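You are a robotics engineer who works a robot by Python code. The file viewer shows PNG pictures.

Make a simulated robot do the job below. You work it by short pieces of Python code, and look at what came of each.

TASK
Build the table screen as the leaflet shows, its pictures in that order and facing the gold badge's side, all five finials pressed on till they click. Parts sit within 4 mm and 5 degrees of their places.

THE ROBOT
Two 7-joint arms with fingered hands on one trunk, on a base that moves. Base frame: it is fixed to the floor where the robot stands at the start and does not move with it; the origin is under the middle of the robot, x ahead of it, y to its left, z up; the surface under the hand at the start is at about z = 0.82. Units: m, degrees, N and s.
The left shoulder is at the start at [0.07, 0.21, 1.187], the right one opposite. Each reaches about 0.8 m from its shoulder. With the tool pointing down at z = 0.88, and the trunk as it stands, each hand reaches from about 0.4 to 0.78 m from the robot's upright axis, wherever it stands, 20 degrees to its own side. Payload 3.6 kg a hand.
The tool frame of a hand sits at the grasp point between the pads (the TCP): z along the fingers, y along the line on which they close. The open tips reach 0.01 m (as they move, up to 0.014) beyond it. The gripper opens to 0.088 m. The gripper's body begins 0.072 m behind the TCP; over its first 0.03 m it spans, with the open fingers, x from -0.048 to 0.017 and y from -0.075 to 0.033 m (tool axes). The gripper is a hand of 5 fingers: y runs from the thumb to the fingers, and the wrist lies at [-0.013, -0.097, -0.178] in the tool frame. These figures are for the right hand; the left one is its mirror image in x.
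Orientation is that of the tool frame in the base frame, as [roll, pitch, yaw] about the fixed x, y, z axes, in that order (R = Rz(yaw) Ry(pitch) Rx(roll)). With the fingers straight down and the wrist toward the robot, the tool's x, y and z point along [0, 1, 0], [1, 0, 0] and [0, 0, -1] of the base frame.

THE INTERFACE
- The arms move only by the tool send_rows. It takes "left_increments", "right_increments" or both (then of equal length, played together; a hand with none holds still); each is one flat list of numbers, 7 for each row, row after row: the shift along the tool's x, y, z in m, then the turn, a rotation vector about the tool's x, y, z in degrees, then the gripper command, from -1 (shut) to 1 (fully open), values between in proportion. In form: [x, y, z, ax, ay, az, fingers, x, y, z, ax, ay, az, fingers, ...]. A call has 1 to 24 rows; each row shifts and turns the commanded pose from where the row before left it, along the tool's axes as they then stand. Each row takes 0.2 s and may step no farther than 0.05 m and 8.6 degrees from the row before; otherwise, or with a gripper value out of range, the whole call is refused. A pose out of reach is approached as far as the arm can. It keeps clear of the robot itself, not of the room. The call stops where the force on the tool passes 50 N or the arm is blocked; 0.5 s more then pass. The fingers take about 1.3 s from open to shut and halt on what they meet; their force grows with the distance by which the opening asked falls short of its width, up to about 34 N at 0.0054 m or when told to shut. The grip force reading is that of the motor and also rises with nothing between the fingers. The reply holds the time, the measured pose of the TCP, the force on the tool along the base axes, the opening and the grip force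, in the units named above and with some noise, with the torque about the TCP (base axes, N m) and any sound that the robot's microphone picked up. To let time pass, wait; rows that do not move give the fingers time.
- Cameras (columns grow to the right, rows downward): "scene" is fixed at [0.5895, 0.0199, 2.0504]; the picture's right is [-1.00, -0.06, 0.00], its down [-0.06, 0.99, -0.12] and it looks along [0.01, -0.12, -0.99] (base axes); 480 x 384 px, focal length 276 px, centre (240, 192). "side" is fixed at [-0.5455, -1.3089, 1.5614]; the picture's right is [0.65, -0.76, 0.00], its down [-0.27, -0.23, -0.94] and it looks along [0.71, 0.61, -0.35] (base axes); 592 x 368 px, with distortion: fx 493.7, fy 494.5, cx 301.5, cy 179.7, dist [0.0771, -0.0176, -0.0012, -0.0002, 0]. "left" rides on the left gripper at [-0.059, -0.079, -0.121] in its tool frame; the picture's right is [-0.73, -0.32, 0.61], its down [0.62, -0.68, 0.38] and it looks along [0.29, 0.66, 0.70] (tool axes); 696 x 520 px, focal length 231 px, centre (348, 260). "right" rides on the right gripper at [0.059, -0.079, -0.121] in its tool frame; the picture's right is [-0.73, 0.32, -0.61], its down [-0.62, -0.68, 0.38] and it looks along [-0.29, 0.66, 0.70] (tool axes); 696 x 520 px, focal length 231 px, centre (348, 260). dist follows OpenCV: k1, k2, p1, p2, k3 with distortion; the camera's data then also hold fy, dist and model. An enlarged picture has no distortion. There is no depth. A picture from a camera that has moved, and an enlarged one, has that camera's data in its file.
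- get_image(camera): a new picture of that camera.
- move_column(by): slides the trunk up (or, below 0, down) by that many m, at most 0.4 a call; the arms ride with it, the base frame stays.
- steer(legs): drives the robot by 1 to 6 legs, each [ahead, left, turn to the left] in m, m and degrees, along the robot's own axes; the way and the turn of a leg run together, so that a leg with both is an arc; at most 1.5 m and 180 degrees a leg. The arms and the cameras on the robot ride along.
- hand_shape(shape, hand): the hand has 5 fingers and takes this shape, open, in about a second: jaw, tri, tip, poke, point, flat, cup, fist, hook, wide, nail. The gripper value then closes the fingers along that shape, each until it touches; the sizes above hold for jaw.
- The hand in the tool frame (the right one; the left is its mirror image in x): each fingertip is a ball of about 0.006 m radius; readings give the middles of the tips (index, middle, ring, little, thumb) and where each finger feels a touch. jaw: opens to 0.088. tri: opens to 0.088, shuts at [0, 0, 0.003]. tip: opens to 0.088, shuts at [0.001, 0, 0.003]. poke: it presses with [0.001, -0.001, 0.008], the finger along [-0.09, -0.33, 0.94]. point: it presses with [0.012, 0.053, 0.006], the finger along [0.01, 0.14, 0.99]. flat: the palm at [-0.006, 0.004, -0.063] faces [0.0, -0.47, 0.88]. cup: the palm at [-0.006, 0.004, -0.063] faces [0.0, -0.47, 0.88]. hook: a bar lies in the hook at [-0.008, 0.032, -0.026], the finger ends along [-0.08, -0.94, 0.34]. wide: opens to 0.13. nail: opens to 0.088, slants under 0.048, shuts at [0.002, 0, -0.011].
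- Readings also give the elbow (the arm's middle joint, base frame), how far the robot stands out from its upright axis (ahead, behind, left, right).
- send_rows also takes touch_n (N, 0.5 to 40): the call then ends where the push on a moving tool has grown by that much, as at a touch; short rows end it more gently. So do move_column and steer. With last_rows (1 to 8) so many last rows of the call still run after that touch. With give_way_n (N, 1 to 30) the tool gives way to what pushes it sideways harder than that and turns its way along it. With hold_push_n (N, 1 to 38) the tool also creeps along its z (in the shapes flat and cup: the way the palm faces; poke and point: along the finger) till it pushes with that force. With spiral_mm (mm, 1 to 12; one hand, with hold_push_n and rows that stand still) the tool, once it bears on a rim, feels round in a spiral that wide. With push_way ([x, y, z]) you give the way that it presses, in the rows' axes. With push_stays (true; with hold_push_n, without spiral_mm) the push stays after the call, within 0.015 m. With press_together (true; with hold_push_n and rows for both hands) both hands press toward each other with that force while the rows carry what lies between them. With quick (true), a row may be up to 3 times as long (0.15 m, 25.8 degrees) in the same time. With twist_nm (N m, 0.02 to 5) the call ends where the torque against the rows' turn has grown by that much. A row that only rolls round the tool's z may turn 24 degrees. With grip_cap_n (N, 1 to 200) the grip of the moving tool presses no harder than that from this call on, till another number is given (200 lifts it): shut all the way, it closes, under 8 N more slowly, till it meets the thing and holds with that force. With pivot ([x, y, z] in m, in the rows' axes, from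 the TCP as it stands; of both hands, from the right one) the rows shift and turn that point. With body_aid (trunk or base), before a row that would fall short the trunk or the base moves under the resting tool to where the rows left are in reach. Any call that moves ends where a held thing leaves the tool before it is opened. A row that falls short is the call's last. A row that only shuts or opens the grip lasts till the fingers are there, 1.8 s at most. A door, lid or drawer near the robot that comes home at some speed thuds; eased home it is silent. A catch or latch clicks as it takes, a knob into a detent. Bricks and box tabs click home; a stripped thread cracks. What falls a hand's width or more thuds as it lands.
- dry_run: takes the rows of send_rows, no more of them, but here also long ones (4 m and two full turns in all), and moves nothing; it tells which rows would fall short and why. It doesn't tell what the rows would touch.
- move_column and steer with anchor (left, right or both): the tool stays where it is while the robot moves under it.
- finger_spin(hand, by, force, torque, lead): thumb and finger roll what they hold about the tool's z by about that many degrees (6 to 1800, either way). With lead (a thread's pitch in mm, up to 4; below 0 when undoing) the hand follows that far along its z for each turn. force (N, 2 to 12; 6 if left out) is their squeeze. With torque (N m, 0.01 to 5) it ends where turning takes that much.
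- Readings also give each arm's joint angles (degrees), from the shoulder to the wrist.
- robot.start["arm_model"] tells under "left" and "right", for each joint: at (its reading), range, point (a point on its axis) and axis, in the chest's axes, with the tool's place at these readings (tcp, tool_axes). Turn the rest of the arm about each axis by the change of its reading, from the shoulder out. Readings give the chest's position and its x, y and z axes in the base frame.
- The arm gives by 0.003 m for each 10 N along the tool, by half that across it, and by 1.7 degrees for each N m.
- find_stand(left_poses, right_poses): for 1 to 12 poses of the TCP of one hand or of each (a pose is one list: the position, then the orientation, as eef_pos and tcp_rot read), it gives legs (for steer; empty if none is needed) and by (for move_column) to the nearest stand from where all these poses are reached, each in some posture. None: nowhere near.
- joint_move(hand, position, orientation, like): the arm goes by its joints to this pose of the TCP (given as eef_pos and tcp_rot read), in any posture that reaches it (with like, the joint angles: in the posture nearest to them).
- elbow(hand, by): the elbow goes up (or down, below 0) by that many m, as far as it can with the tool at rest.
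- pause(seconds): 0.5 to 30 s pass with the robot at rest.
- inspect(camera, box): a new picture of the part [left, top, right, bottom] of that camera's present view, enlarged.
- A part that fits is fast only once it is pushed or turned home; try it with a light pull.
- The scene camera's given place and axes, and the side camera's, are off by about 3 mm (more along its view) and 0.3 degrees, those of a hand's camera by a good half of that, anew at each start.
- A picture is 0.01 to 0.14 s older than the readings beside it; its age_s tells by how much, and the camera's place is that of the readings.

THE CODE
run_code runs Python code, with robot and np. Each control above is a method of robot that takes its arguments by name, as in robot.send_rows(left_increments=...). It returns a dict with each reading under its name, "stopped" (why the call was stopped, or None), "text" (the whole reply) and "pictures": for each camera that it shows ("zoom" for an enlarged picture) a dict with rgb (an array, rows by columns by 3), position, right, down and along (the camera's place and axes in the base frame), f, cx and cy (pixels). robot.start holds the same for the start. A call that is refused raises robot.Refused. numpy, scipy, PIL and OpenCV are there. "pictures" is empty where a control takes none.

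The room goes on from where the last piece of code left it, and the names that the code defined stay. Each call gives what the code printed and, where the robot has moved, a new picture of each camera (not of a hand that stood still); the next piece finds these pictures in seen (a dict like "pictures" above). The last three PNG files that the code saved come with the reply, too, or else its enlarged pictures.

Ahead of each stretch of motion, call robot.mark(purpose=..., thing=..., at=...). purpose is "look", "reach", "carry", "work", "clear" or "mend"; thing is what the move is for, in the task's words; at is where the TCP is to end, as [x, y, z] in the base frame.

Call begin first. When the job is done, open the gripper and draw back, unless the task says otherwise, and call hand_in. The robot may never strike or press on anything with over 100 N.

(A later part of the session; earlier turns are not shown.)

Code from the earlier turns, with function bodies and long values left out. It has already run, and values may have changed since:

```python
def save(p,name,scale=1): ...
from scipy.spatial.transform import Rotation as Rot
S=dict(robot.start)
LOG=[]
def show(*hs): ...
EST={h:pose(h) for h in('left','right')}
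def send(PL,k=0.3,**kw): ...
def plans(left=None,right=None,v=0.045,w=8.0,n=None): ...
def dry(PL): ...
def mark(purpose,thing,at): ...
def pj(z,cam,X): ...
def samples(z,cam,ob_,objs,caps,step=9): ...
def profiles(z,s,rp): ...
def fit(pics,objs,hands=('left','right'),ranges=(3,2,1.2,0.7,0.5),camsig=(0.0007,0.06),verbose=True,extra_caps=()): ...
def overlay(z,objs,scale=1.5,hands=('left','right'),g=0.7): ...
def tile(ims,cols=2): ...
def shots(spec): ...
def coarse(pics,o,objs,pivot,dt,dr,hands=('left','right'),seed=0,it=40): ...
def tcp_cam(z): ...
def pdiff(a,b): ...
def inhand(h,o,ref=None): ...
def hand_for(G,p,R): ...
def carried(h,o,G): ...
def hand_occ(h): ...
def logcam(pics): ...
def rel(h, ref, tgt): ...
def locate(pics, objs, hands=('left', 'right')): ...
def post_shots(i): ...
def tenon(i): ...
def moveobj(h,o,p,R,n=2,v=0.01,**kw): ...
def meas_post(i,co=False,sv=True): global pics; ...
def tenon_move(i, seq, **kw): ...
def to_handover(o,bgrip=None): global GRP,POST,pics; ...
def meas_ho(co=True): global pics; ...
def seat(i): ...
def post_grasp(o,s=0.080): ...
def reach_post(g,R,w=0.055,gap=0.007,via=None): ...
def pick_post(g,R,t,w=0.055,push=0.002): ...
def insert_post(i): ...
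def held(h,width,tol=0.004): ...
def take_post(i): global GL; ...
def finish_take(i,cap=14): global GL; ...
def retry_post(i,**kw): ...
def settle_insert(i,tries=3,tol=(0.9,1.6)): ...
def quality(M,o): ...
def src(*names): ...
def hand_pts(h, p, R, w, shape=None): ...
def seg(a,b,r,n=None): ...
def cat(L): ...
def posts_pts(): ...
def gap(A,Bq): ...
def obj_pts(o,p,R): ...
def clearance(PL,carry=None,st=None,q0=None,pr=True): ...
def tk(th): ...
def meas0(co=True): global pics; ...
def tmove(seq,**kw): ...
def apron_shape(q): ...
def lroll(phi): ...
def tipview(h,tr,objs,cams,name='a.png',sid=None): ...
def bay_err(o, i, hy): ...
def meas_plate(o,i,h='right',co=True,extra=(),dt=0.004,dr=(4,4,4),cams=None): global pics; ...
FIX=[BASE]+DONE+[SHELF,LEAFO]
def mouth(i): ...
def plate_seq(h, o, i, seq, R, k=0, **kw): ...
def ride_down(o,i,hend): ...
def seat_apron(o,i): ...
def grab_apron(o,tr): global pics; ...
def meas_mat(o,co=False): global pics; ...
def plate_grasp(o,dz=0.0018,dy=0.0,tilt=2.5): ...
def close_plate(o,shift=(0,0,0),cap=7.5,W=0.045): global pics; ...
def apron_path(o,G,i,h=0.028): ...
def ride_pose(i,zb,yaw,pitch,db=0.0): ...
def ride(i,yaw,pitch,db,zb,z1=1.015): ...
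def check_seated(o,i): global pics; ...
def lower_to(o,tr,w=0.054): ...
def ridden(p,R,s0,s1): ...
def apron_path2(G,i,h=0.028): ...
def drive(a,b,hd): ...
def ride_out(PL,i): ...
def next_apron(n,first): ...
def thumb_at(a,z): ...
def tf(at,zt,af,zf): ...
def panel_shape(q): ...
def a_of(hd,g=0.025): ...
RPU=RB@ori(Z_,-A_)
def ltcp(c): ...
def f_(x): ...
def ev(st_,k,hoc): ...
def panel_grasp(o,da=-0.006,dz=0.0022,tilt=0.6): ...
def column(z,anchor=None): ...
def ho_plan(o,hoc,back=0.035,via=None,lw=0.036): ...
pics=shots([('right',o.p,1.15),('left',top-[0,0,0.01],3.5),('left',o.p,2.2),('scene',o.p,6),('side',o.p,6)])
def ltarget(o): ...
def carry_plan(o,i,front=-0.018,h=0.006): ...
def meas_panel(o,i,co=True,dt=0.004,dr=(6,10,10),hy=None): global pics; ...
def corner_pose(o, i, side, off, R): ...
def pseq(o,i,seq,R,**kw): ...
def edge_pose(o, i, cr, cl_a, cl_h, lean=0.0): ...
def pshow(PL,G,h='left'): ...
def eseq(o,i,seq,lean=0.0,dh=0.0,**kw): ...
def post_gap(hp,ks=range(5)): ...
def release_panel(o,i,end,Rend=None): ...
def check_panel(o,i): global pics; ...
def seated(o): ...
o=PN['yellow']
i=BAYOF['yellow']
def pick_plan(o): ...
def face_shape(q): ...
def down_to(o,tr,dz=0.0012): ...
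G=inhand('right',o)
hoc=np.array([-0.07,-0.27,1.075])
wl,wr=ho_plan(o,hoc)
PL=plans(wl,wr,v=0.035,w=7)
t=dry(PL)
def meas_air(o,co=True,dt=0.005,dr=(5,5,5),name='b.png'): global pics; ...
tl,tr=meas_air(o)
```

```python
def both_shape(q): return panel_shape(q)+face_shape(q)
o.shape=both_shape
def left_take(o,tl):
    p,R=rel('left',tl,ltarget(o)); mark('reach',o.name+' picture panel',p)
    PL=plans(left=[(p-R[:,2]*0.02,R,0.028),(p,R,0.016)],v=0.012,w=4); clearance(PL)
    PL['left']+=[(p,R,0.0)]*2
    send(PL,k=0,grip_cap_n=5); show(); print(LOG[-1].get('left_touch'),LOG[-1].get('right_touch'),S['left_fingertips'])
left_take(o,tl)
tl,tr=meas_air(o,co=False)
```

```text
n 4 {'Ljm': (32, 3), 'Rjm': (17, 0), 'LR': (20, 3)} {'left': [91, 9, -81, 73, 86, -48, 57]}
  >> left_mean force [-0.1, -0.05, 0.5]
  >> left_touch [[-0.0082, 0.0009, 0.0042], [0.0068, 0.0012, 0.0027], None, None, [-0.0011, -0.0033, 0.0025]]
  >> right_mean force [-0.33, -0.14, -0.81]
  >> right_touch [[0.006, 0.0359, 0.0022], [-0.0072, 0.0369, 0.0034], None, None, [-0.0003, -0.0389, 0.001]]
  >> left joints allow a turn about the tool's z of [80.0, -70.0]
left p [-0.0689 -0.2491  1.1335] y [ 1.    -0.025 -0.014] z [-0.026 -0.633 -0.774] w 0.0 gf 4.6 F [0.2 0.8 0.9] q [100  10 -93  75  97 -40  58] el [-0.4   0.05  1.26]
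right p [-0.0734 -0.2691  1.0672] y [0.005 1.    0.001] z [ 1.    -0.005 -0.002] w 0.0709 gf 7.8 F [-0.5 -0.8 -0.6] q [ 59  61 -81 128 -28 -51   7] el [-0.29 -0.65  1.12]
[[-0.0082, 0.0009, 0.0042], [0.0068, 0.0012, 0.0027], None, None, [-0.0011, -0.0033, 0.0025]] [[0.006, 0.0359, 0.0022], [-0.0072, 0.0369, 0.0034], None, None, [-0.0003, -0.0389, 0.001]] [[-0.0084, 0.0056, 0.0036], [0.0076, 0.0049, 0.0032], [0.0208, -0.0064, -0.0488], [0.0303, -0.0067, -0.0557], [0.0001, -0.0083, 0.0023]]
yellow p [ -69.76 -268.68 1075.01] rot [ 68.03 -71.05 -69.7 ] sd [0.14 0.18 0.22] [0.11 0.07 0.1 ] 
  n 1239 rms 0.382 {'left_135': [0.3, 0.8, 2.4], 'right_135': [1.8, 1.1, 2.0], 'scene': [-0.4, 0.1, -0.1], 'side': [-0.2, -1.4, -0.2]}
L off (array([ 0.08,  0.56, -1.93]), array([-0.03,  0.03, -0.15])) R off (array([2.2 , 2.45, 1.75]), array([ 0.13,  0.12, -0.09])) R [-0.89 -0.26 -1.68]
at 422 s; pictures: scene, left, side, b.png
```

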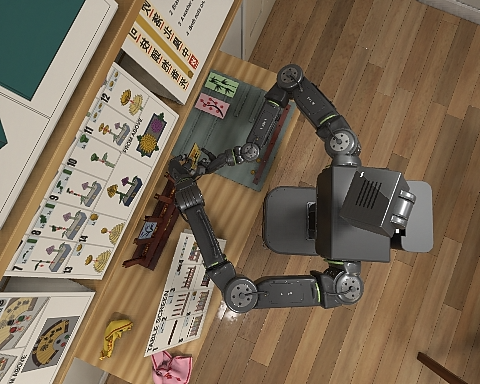

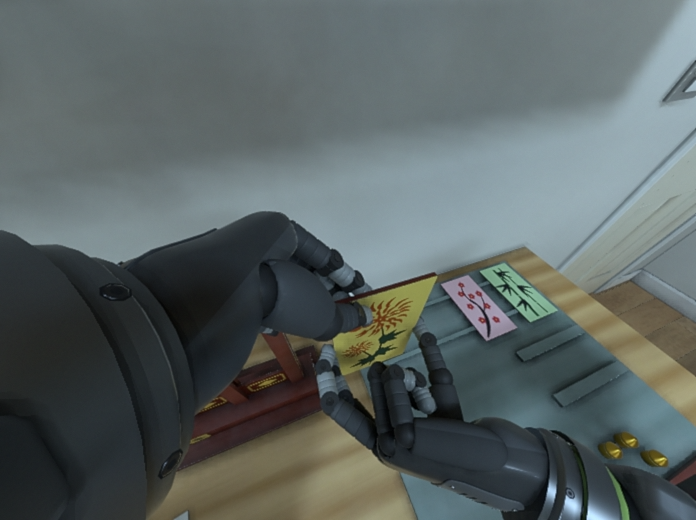

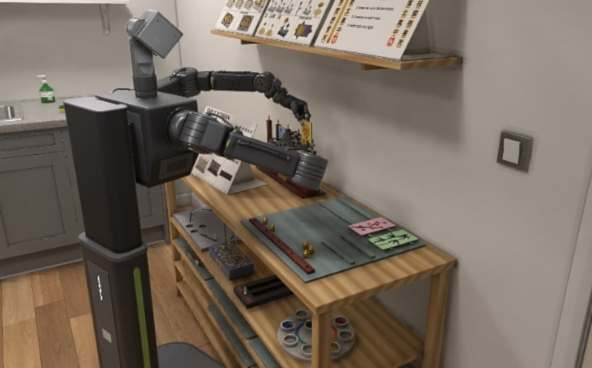

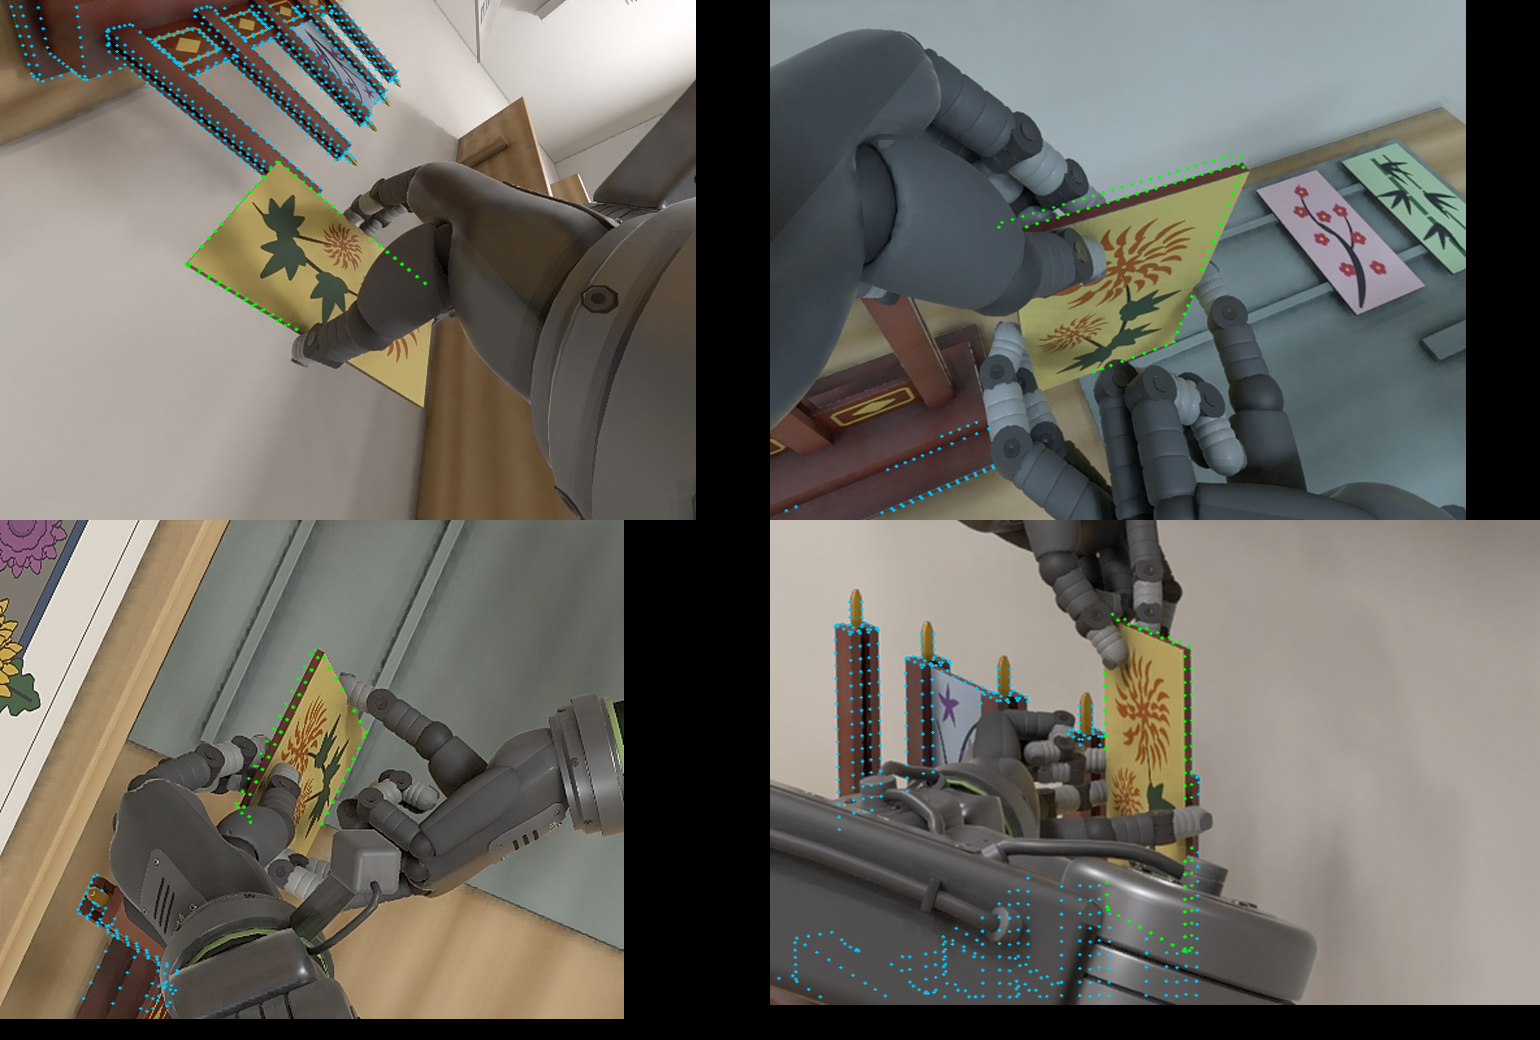

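```python
def right_off(o):
    pr,Rr=EST['right']; d=-Rr[:,2]; mark('clear',o.name+' picture panel',pr+d*0.04)
    send({'right':[(pr,Rr,0.088),(pr+d*0.012,Rr,0.088),(pr+d*0.032,Rr,0.088),(pr+d*0.04,Rr,0.088)]}); print(LOG[-1].get('left_touch'),S['left_fingertips'])
right_off(o)
tl,tr=meas_air(o,dt=0.007,dr=(8,8,8))
GL,wl=carry_plan(o,i,front=-0.02,h=0.007); print(GL[0]*1000)
PL=plans(left=wl,v=0.03,w=5); res,_=clearance(PL,carry=('left',o,GL)); print(dry(PL)[:100],PL['left'][-1][0])
```

```text
>> left_touch [[-0.0078, -0.0003, 0.0031], [0.0064, 0.0008, 0.0036], None, None, [-0.0007, -0.0036, 0.0031]]
  >> right joints allow a turn about the tool's z of [160.0, -130.0]
[[-0.0078, -0.0003, 0.0031], [0.0064, 0.0008, 0.0036], None, None, [-0.0007, -0.0036, 0.0031]] [[-0.0076, 0.0041, 0.004], [0.0076, 0.0049, 0.0032], [0.0213, -0.004, -0.0538], [0.0313, -0.005, -0.0591], [-0.0007, -0.0081, 0.0034]]
(array([-0.0022, -0.0009, -0.0006,  0.8116, -0.3802, -2.1746]), np.float64(-1656.5))
yellow p [ -71.87 -269.4  1074.43] rot [ 67.75 -72.49 -71.75] sd [0.11 0.14 0.16] [0.07 0.04 0.07] 
  n 1492 rms 0.355 {'left_136': [-0.7, -1.1, 0.0], 'right_136': [1.2, 0.7, 2.5], 'scene': [-0.1, -0.2, -0.3], 'side': [-0.1, -0.3, -0.2]}
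L off (array([-0.27,  0.99,  0.78]), array([-0.03,  0.13, -0.16])) R off (array([3.06, 2.29, 2.17]), array([0.19, 0.02, 0.05])) R [-0.09 -0.54 -3.86]
[23.5379 -1.0768 58.0828]
n 7 {'Ljm': (22, 6), 'Lshelf': (16, 6), 'Rjm': (9, 0), 'o-other': (32, 0), 'o-post': (13, 6)} {'left': [94, 10, -72, 49, 99, -59, 32]}
every row is in reach [-0.0199 -0.1139  1.1846]
at 428 s; pictures: scene, right, side, b.png
```

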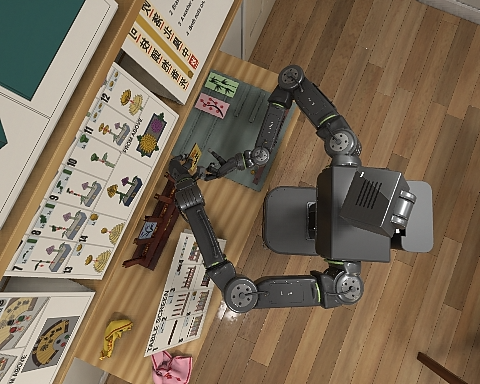

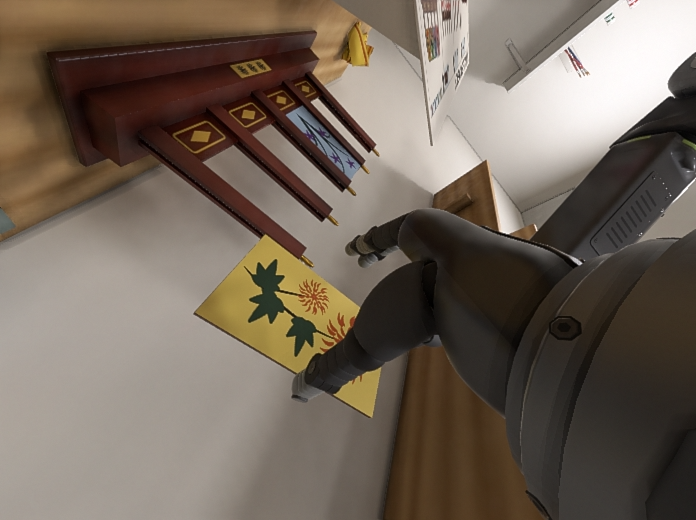

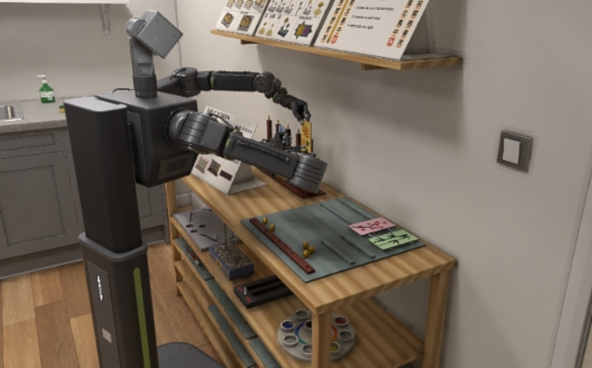

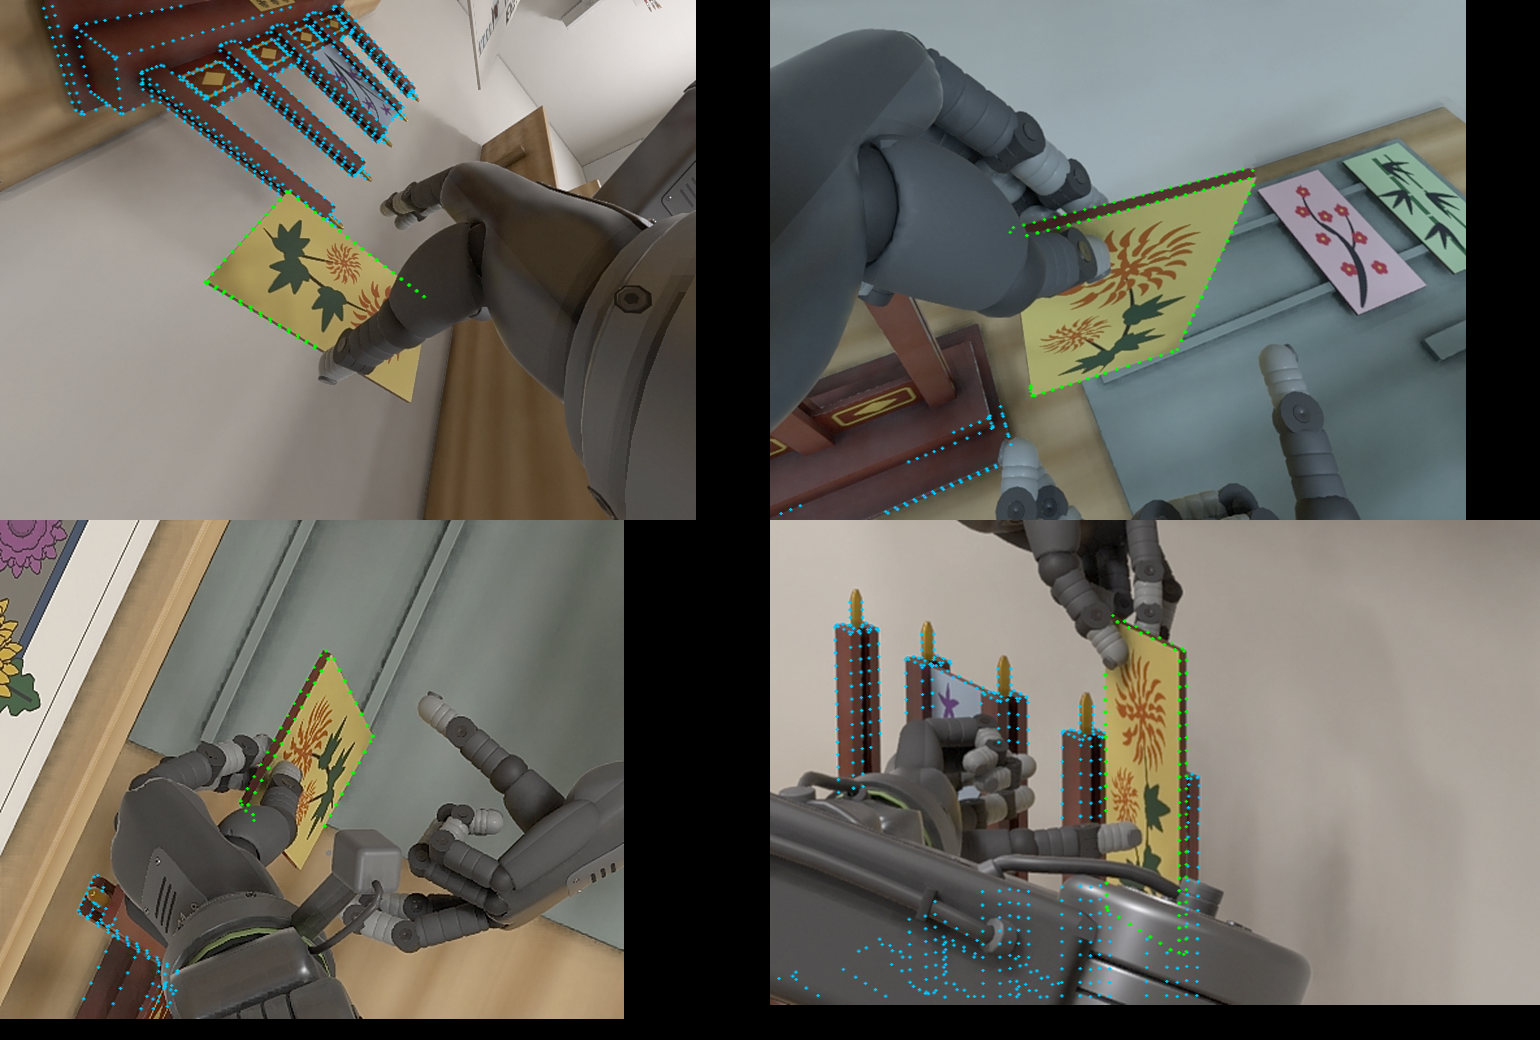

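```python
ph,Rh=hand_for(GL,*edge_pose(o,i,[0,0,4],0,4,0)); clearance({'left':PL['left']+[(ph,Rh,0.0)]})
mark('carry','yellow picture panel',ph+[0,0,-0.12])
send(PL); carried('left',o,GL); show('left'); print(S['left_fingertips'])
meas_panel(o,i)
```

```text
n 8 {'Ljm': (20, 7), 'Lshelf': (14, 7), 'Rjm': (9, 0)} {'left': [95, 4, -69, 36, 99, -61, 24]}
  >> left_touch [[-0.0078, 0.0, 0.0042], [0.0073, 0.0005, 0.0032], None, None, [-0.0008, -0.0031, 0.003]]
  >> left joints allow a turn about the tool's z of [40.0, -50.0]
left p [-0.0202 -0.1136  1.1824] y [ 0.999  0.037 -0.019] z [ 0.009 -0.632 -0.775] w 0.0 gf 5.2 F [-0.3  0.5 -0.4] q [ 98  13 -82  52 109 -54  31] el [-0.4   0.07  1.26]
[[-0.0076, 0.0041, 0.004], [0.0073, 0.0055, 0.0032], [0.0213, -0.004, -0.0538], [0.0313, -0.005, -0.0591], [-0.0007, -0.0081, 0.0034]]
(array([ 0.0004, -0.0003, -0.0002,  0.8141,  0.1277,  0.3681]), np.float64(-3950.4))
yellow p [ -20.65 -131.54 1123.75] rot [ 69.71 -68.62 -69.75] sd [0.07 0.08 0.07] [0.04 0.03 0.04] 
  n 3146 rms 0.369 {'left_137': [1.2, -0.4, 0.4], 'right_137': [1.0, -0.1, 2.5], 'scene': [-0.1, -0.3, -0.2], 'side': [-0.1, -0.0, -0.1]}
bay [[-19.53   1.69   5.68]
 [-20.06   1.67   6.38]] 0.22 [[-0.0078, 0.0, 0.0042], [0.0073, 0.0005, 0.0032], None, None, [-0.0008, -0.0031, 0.003]]
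in hand [24.5 -1.  58.4] [0.66 1.89 2.1 ] R [0.69 0.22 0.14]
at 430 s; pictures: scene, left, side, b.png
```

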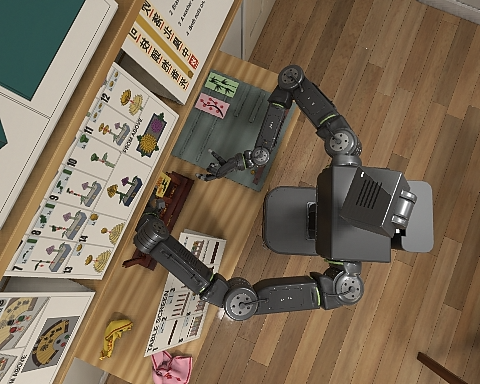

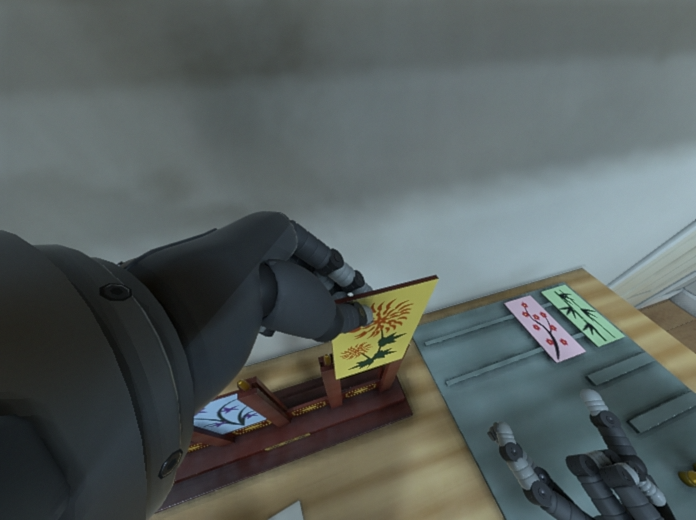

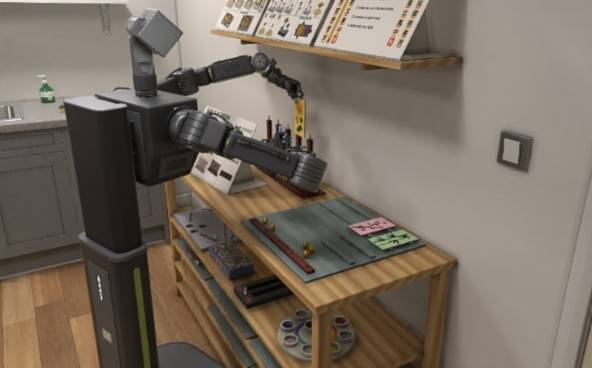

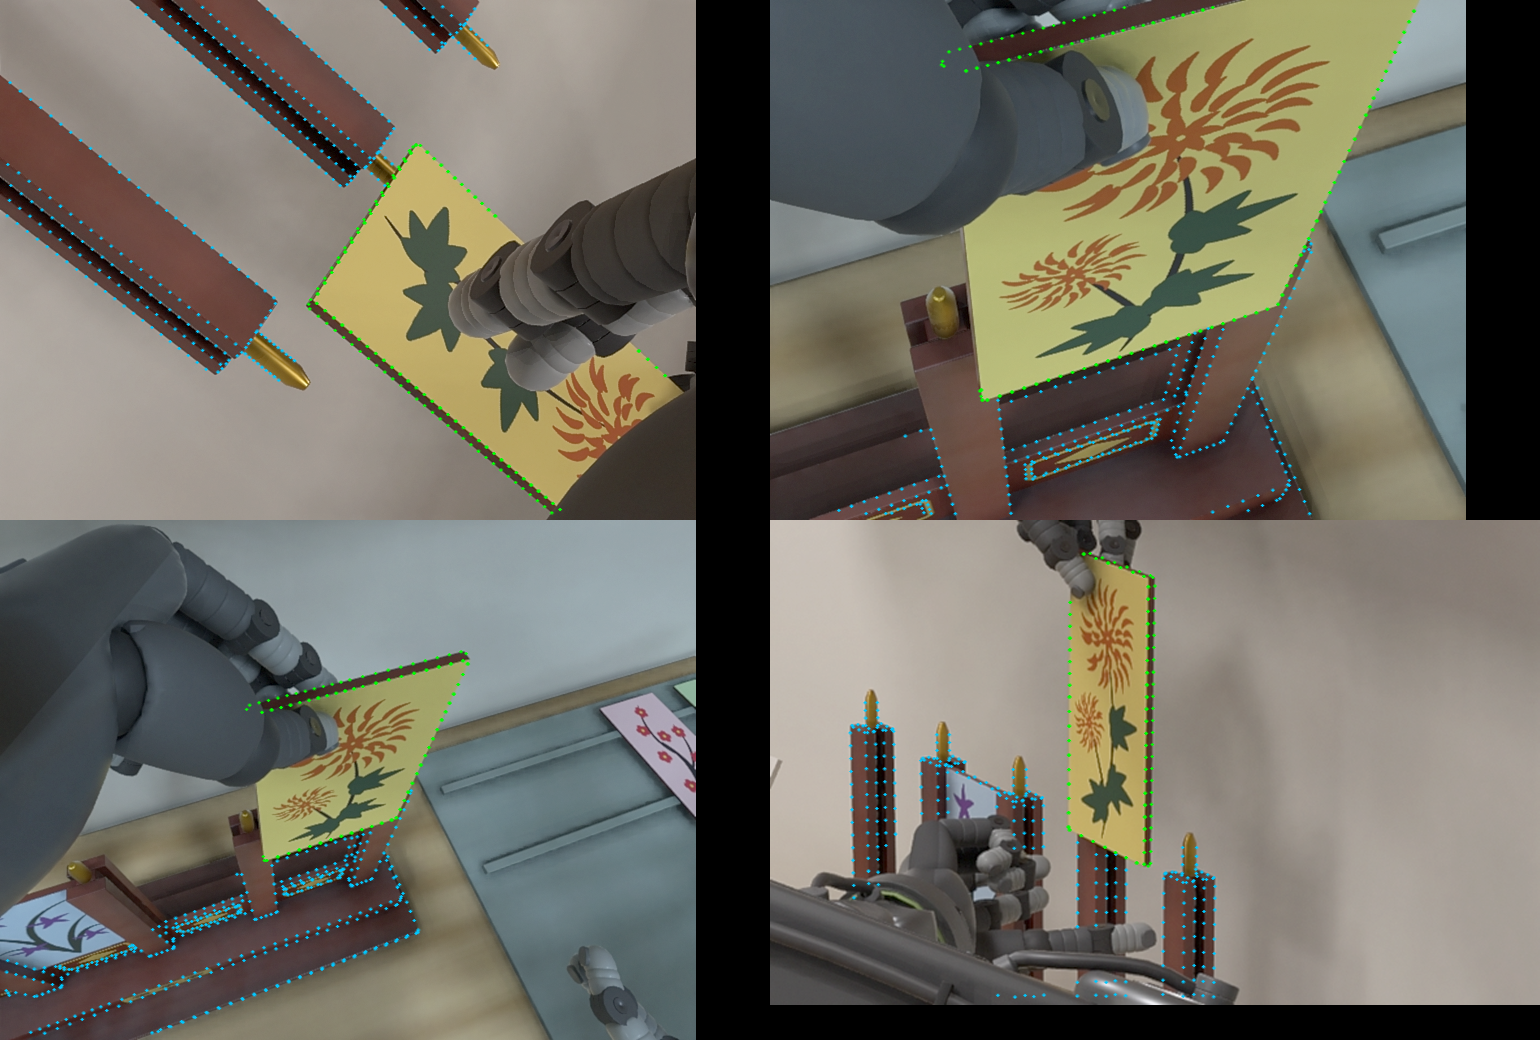

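```python
eseq(o,i,[(-15,0,5),(-6,0,3.8),(-0.5,0,3),(0,0,2.8)],dh=0.4); show('left'); print(S['left_fingertips'])
meas_panel(o,i,dr=(4,6,6))
```

```text
>> left_touch [[-0.0078, 0.0, 0.0039], [0.0079, 0.0009, 0.0026], None, None, [-0.0015, -0.0032, 0.0027]]
  >> left joints allow a turn about the tool's z of [30.0, -30.0]
left p [ 0.0004 -0.1144  1.1809] y [ 0.999  0.037 -0.016] z [ 0.011 -0.638 -0.77 ] w 0.0 gf 4.7 F [-0.4  0.2  0.2] q [ 97   7 -80  41 110 -56  25] el [-0.39  0.04  1.25]
[[-0.0076, 0.0041, 0.004], [0.0073, 0.0055, 0.0032], [0.0213, -0.004, -0.0538], [0.0313, -0.005, -0.0591], [-0.0007, -0.0081, 0.0034]]
(array([-0.0002, -0.0005,  0.0003,  0.001 ,  0.416 ,  0.1265]), np.float64(-3476.9))
yellow p [  -1.56 -132.96 1121.04] rot [ 69.14 -68.83 -69.6 ] sd [0.06 0.07 0.07] [0.04 0.03 0.05] 
  n 3411 rms 0.374 {'left_138': [0.6, -1.2, 0.9], 'right_138': [0.9, 0.0, 2.5], 'scene': [-0.2, -0.2, -0.4], 'side': [-0.1, -0.0, -0.1]}
bay [[-0.78 -0.36  3.31]
 [-1.09 -0.37  3.37]] 0.4 [[-0.0078, 0.0, 0.0039], [0.0079, 0.0009, 0.0026], None, None, [-0.0015, -0.0032, 0.0027]]
in hand [24.3 -1.4 58.5] [1.05 1.74 1.98] R [ 0.21  0.4  -0.02]
at 431 s; pictures: scene, left, side, b.png
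```

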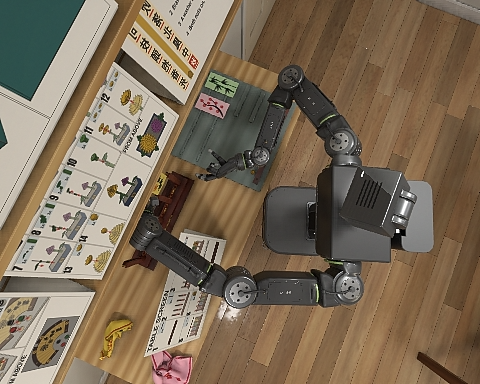

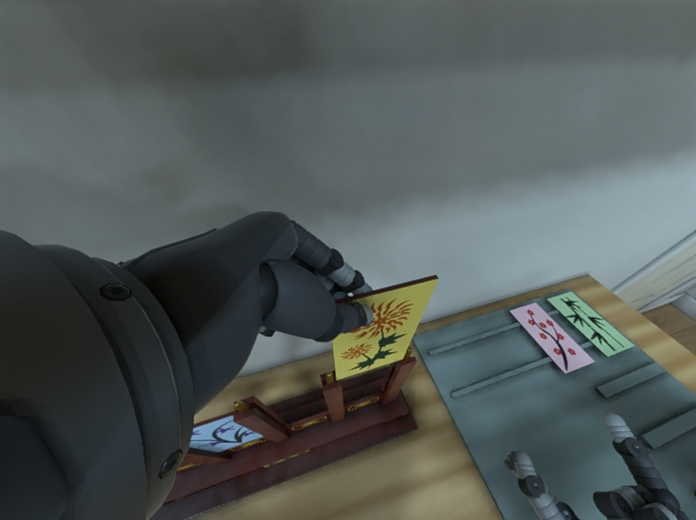

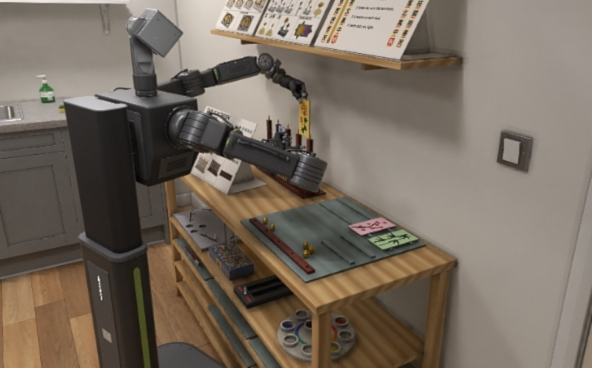

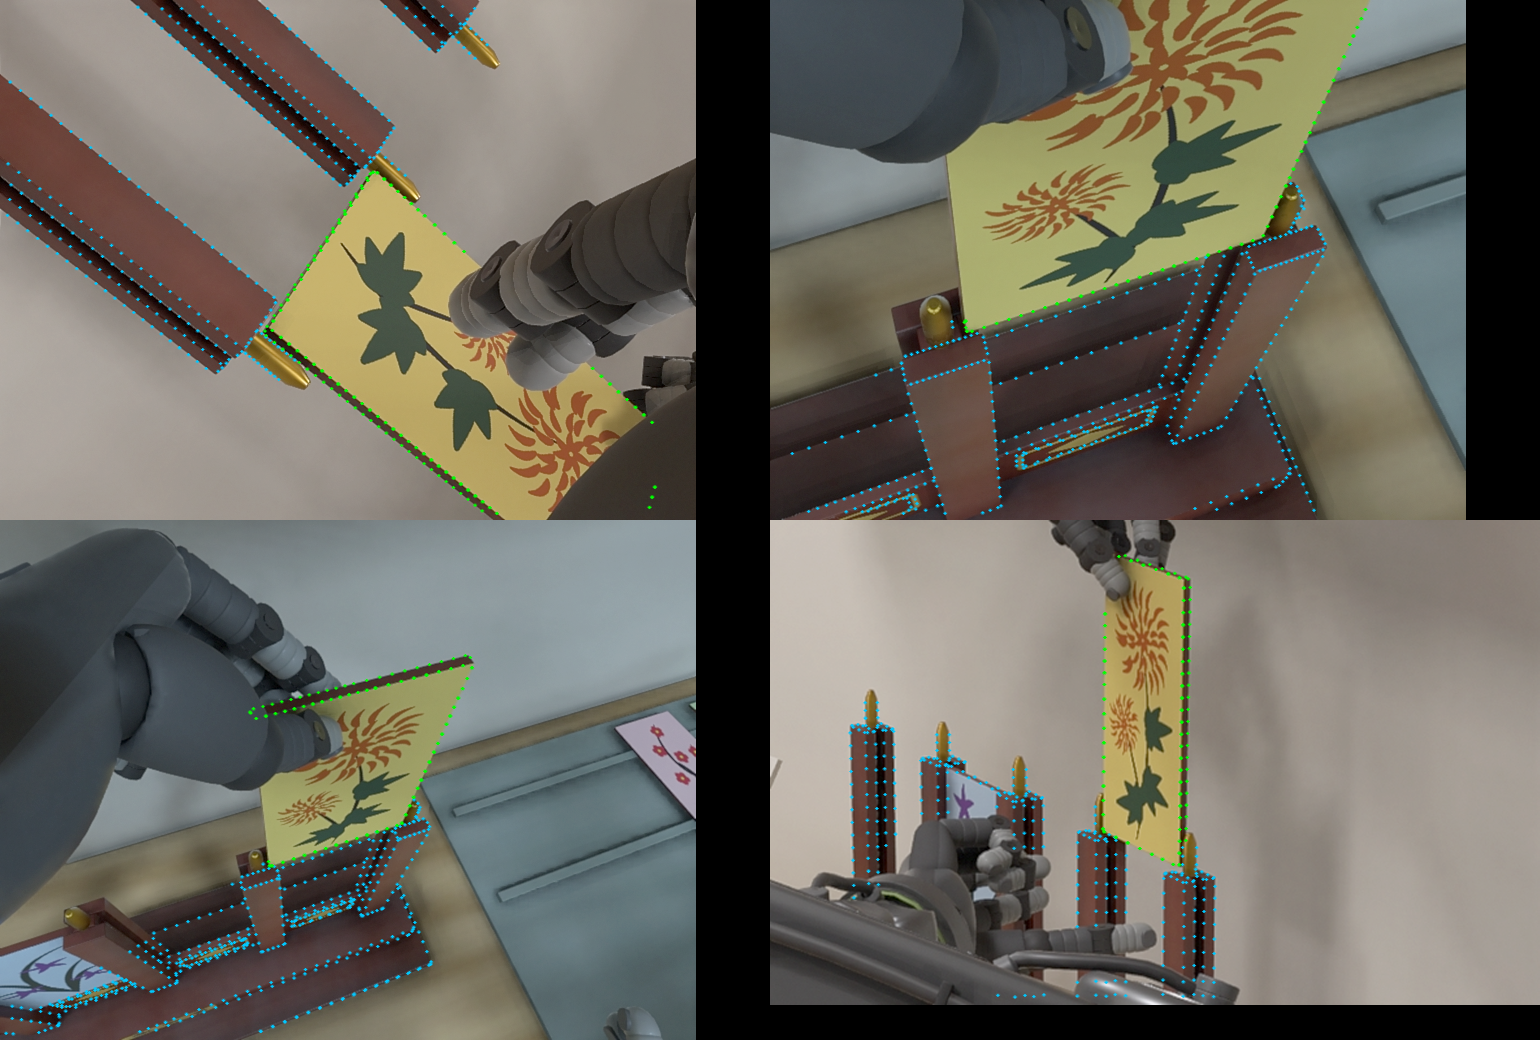

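```python
eseq(o,i,[2.6,1.2,-0.7,-3.0],lean=0.3,dh=0.2); show('left'); print(S['left_fingertips'])
meas_panel(o,i,dr=(4,6,6))
```

```text
>> left_touch [[-0.0075, -0.0004, 0.0044], [0.0079, 0.0005, 0.0042], None, None, [-0.0002, -0.0026, 0.003]]
  >> left joints allow a turn about the tool's z of [30.0, -40.0]
left p [ 0.0004 -0.115   1.1757] y [ 0.999  0.038 -0.015] z [ 0.013 -0.637 -0.77 ] w 0.0 gf 4.7 F [0.  0.2 0.3] q [ 97   8 -80  41 110 -56  25] el [-0.39  0.04  1.25]
[[-0.0076, 0.0041, 0.004], [0.0073, 0.0055, 0.0032], [0.0213, -0.004, -0.0538], [0.0313, -0.005, -0.0591], [0.0003, -0.0082, 0.0032]]
(array([ 0.0003,  0.0002,  0.0002, -0.0479,  0.3368, -1.4715]), np.float64(-3371.2))
yellow p [  -1.07 -132.22 1115.09] rot [ 68.1  -69.85 -70.77] sd [0.06 0.06 0.07] [0.05 0.03 0.05] 
  n 3322 rms 0.373 {'left_139': [-0.1, -0.7, 0.2], 'right_139': [1.0, 0.1, 2.4], 'scene': [-0.2, -0.1, -0.4], 'side': [-0.1, -0.0, -0.1]}
bay [[-1.65  0.25 -2.55]
 [ 0.11  0.2  -2.68]] 0.67 [[-0.0075, -0.0004, 0.0044], [0.0079, 0.0005, 0.0042], None, None, [-0.0002, -0.0026, 0.003]]
in hand [24.5 -2.3 58.2] [2.37 1.6  3.08] R [ 0.07  0.67 -1.58]
at 432 s; pictures: scene, left, side, b.png
```

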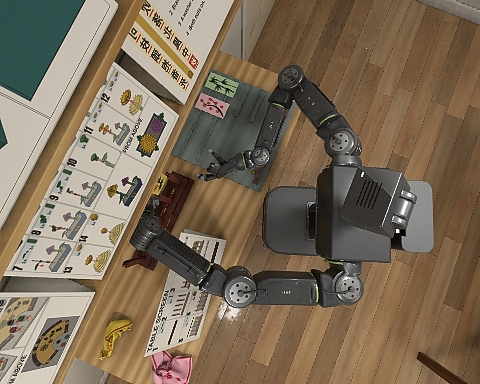

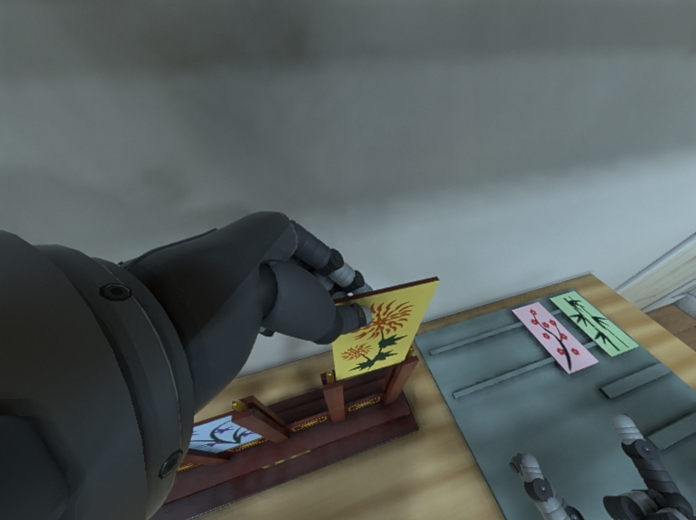

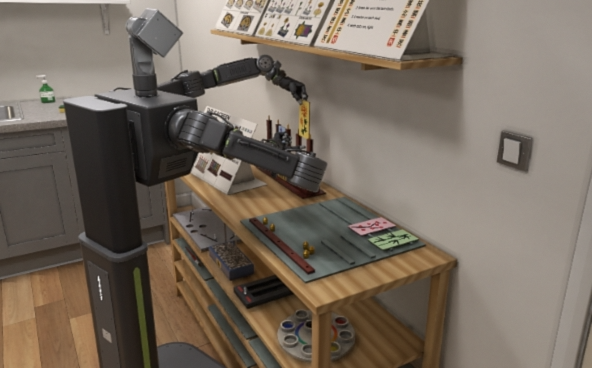

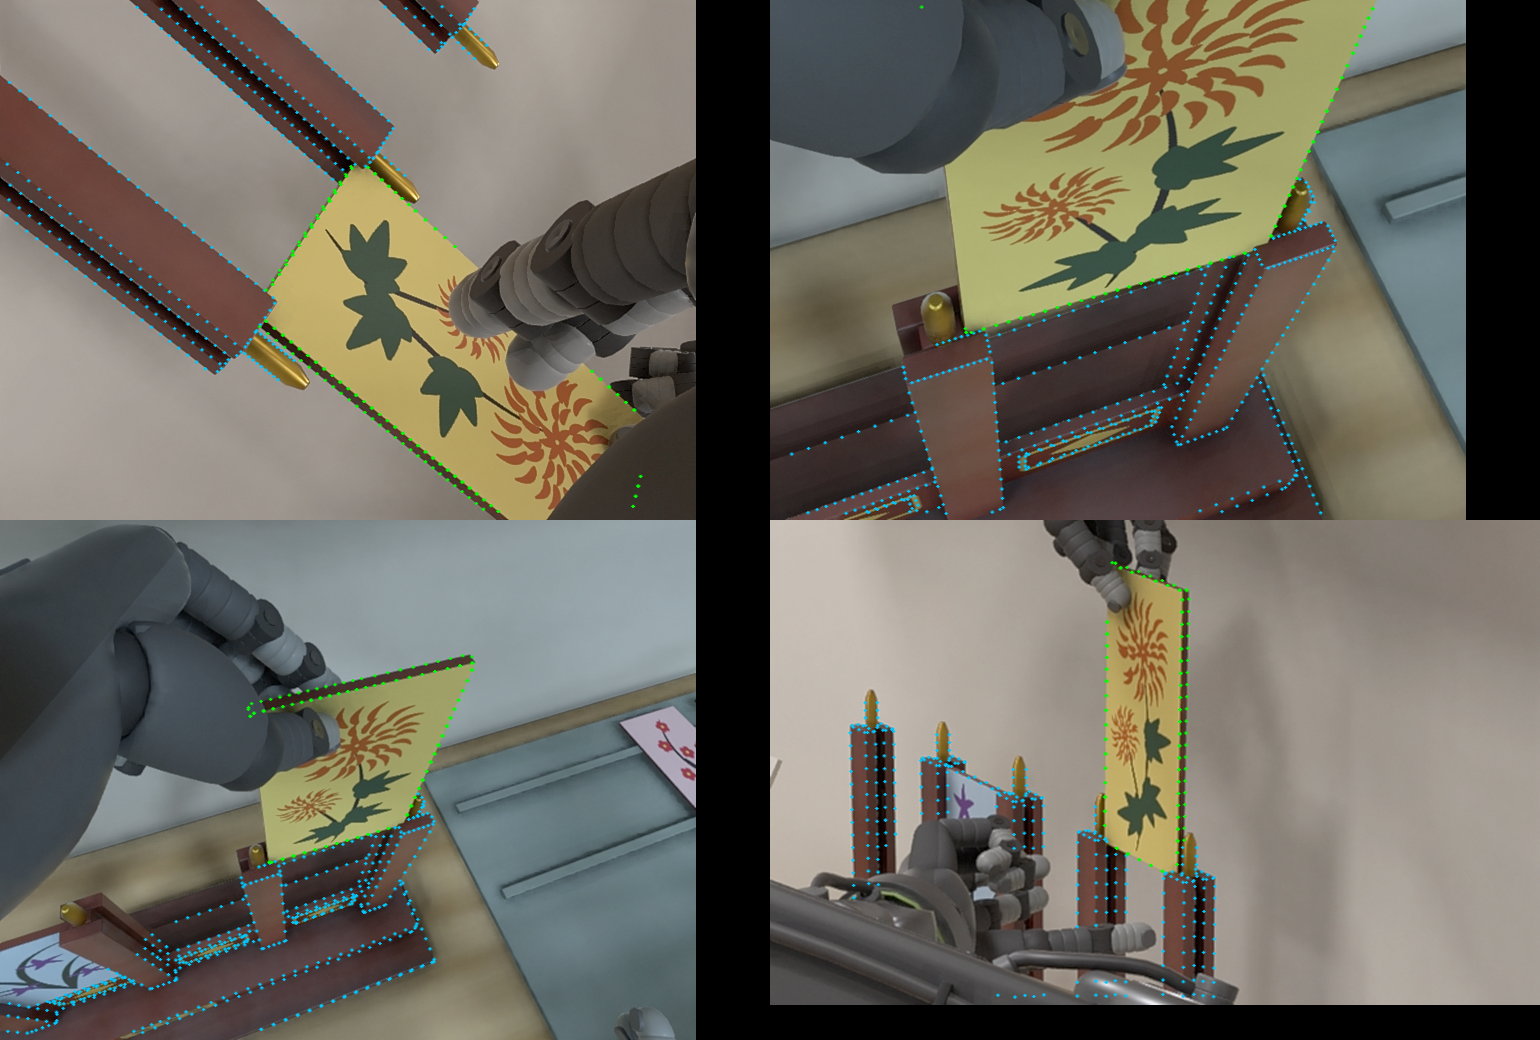

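```python
def lower_panel(o,i):
    G=inhand('left',o); D=-110
    for h in range(-110,-135,-1):
        ph,Rh=hand_for(G,*edge_pose(o,i,[0,0,h],0,h,0))
        if post_gap(hand_pts('left',ph,Rh,0.003))[0]>4.5: D=h
        else: break
    seq=[-7,-15,-27,-42,-58,-74,-90,(D-90)/2,D+5,D]; print(seq)
    PL={'left':[(*hand_for(G,*edge_pose(o,i,[0,0,h],0,h,0)),0.0) for h in seq]}; clearance(PL); t=dry(PL); assert t.startswith('every row'),t
    eseq(o,i,seq); show('left'); print(S['left_fingertips'])
    meas_panel(o,i,dr=(2,2,2))
lower_panel(o,i)
```

```text
[-7, -15, -27, -42, -58, -74, -90, -104.5, -114, -119]
n 10 {'Ljm': (26, 1), 'Lleaf': (44, 9), 'Lpost': (7, 9), 'Lshelf': (29, 0), 'Rjm': (10, 0)} {'left': [78, 9, -67, 48, 89, -50, 26]}
  >> left_touch [[-0.0083, -0.0002, 0.0036], [0.0077, 0.0012, 0.0032], None, None, [-0.0005, -0.0032, 0.0034]]
  >> left joints allow a turn about the tool's z of [30.0, -50.0]
left p [-0.0014 -0.1148  1.0591] y [0.998 0.064 0.004] z [ 0.044 -0.636 -0.771] w 0.0 gf 5.3 F [0.8 0.7 0.2] q [ 86  12 -85  51 106 -42  26] el [-0.4   0.07  1.19]
[[-0.0076, 0.0041, 0.004], [0.0073, 0.0055, 0.0032], [0.0213, -0.004, -0.0538], [0.0313, -0.005, -0.0591], [0.0003, -0.0082, 0.0032]]
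(array([-0.0014, -0.0002,  0.0001,  0.8053,  0.0528,  0.1744]), np.float64(-2389.3))
yellow p [  -2.38 -131.82  998.73] rot [ 69.55 -69.04 -69.79] sd [0.05 0.13 0.08] [0.12 0.03 0.08] 
  n 2481 rms 0.364 {'left_140': [0.3, -1.3, 0.3], 'right_140': [0.9, 0.1, 2.4], 'scene': [-0.2, -0.1, -0.4], 'side': [-0.0, -0.1, -0.1]}
bay [[  -1.22    1.18 -119.22]
 [  -1.33    1.16 -118.74]] 0.06 [[-0.0083, -0.0002, 0.0036], [0.0077, 0.0012, 0.0032], None, None, [-0.0005, -0.0032, 0.0034]]
in hand [24.9 -2.7 58.2] [2.83 2.2  2.89] R [ 0.53  0.06 -0.17]
at 435 s; pictures: scene, left, side, b.png
```

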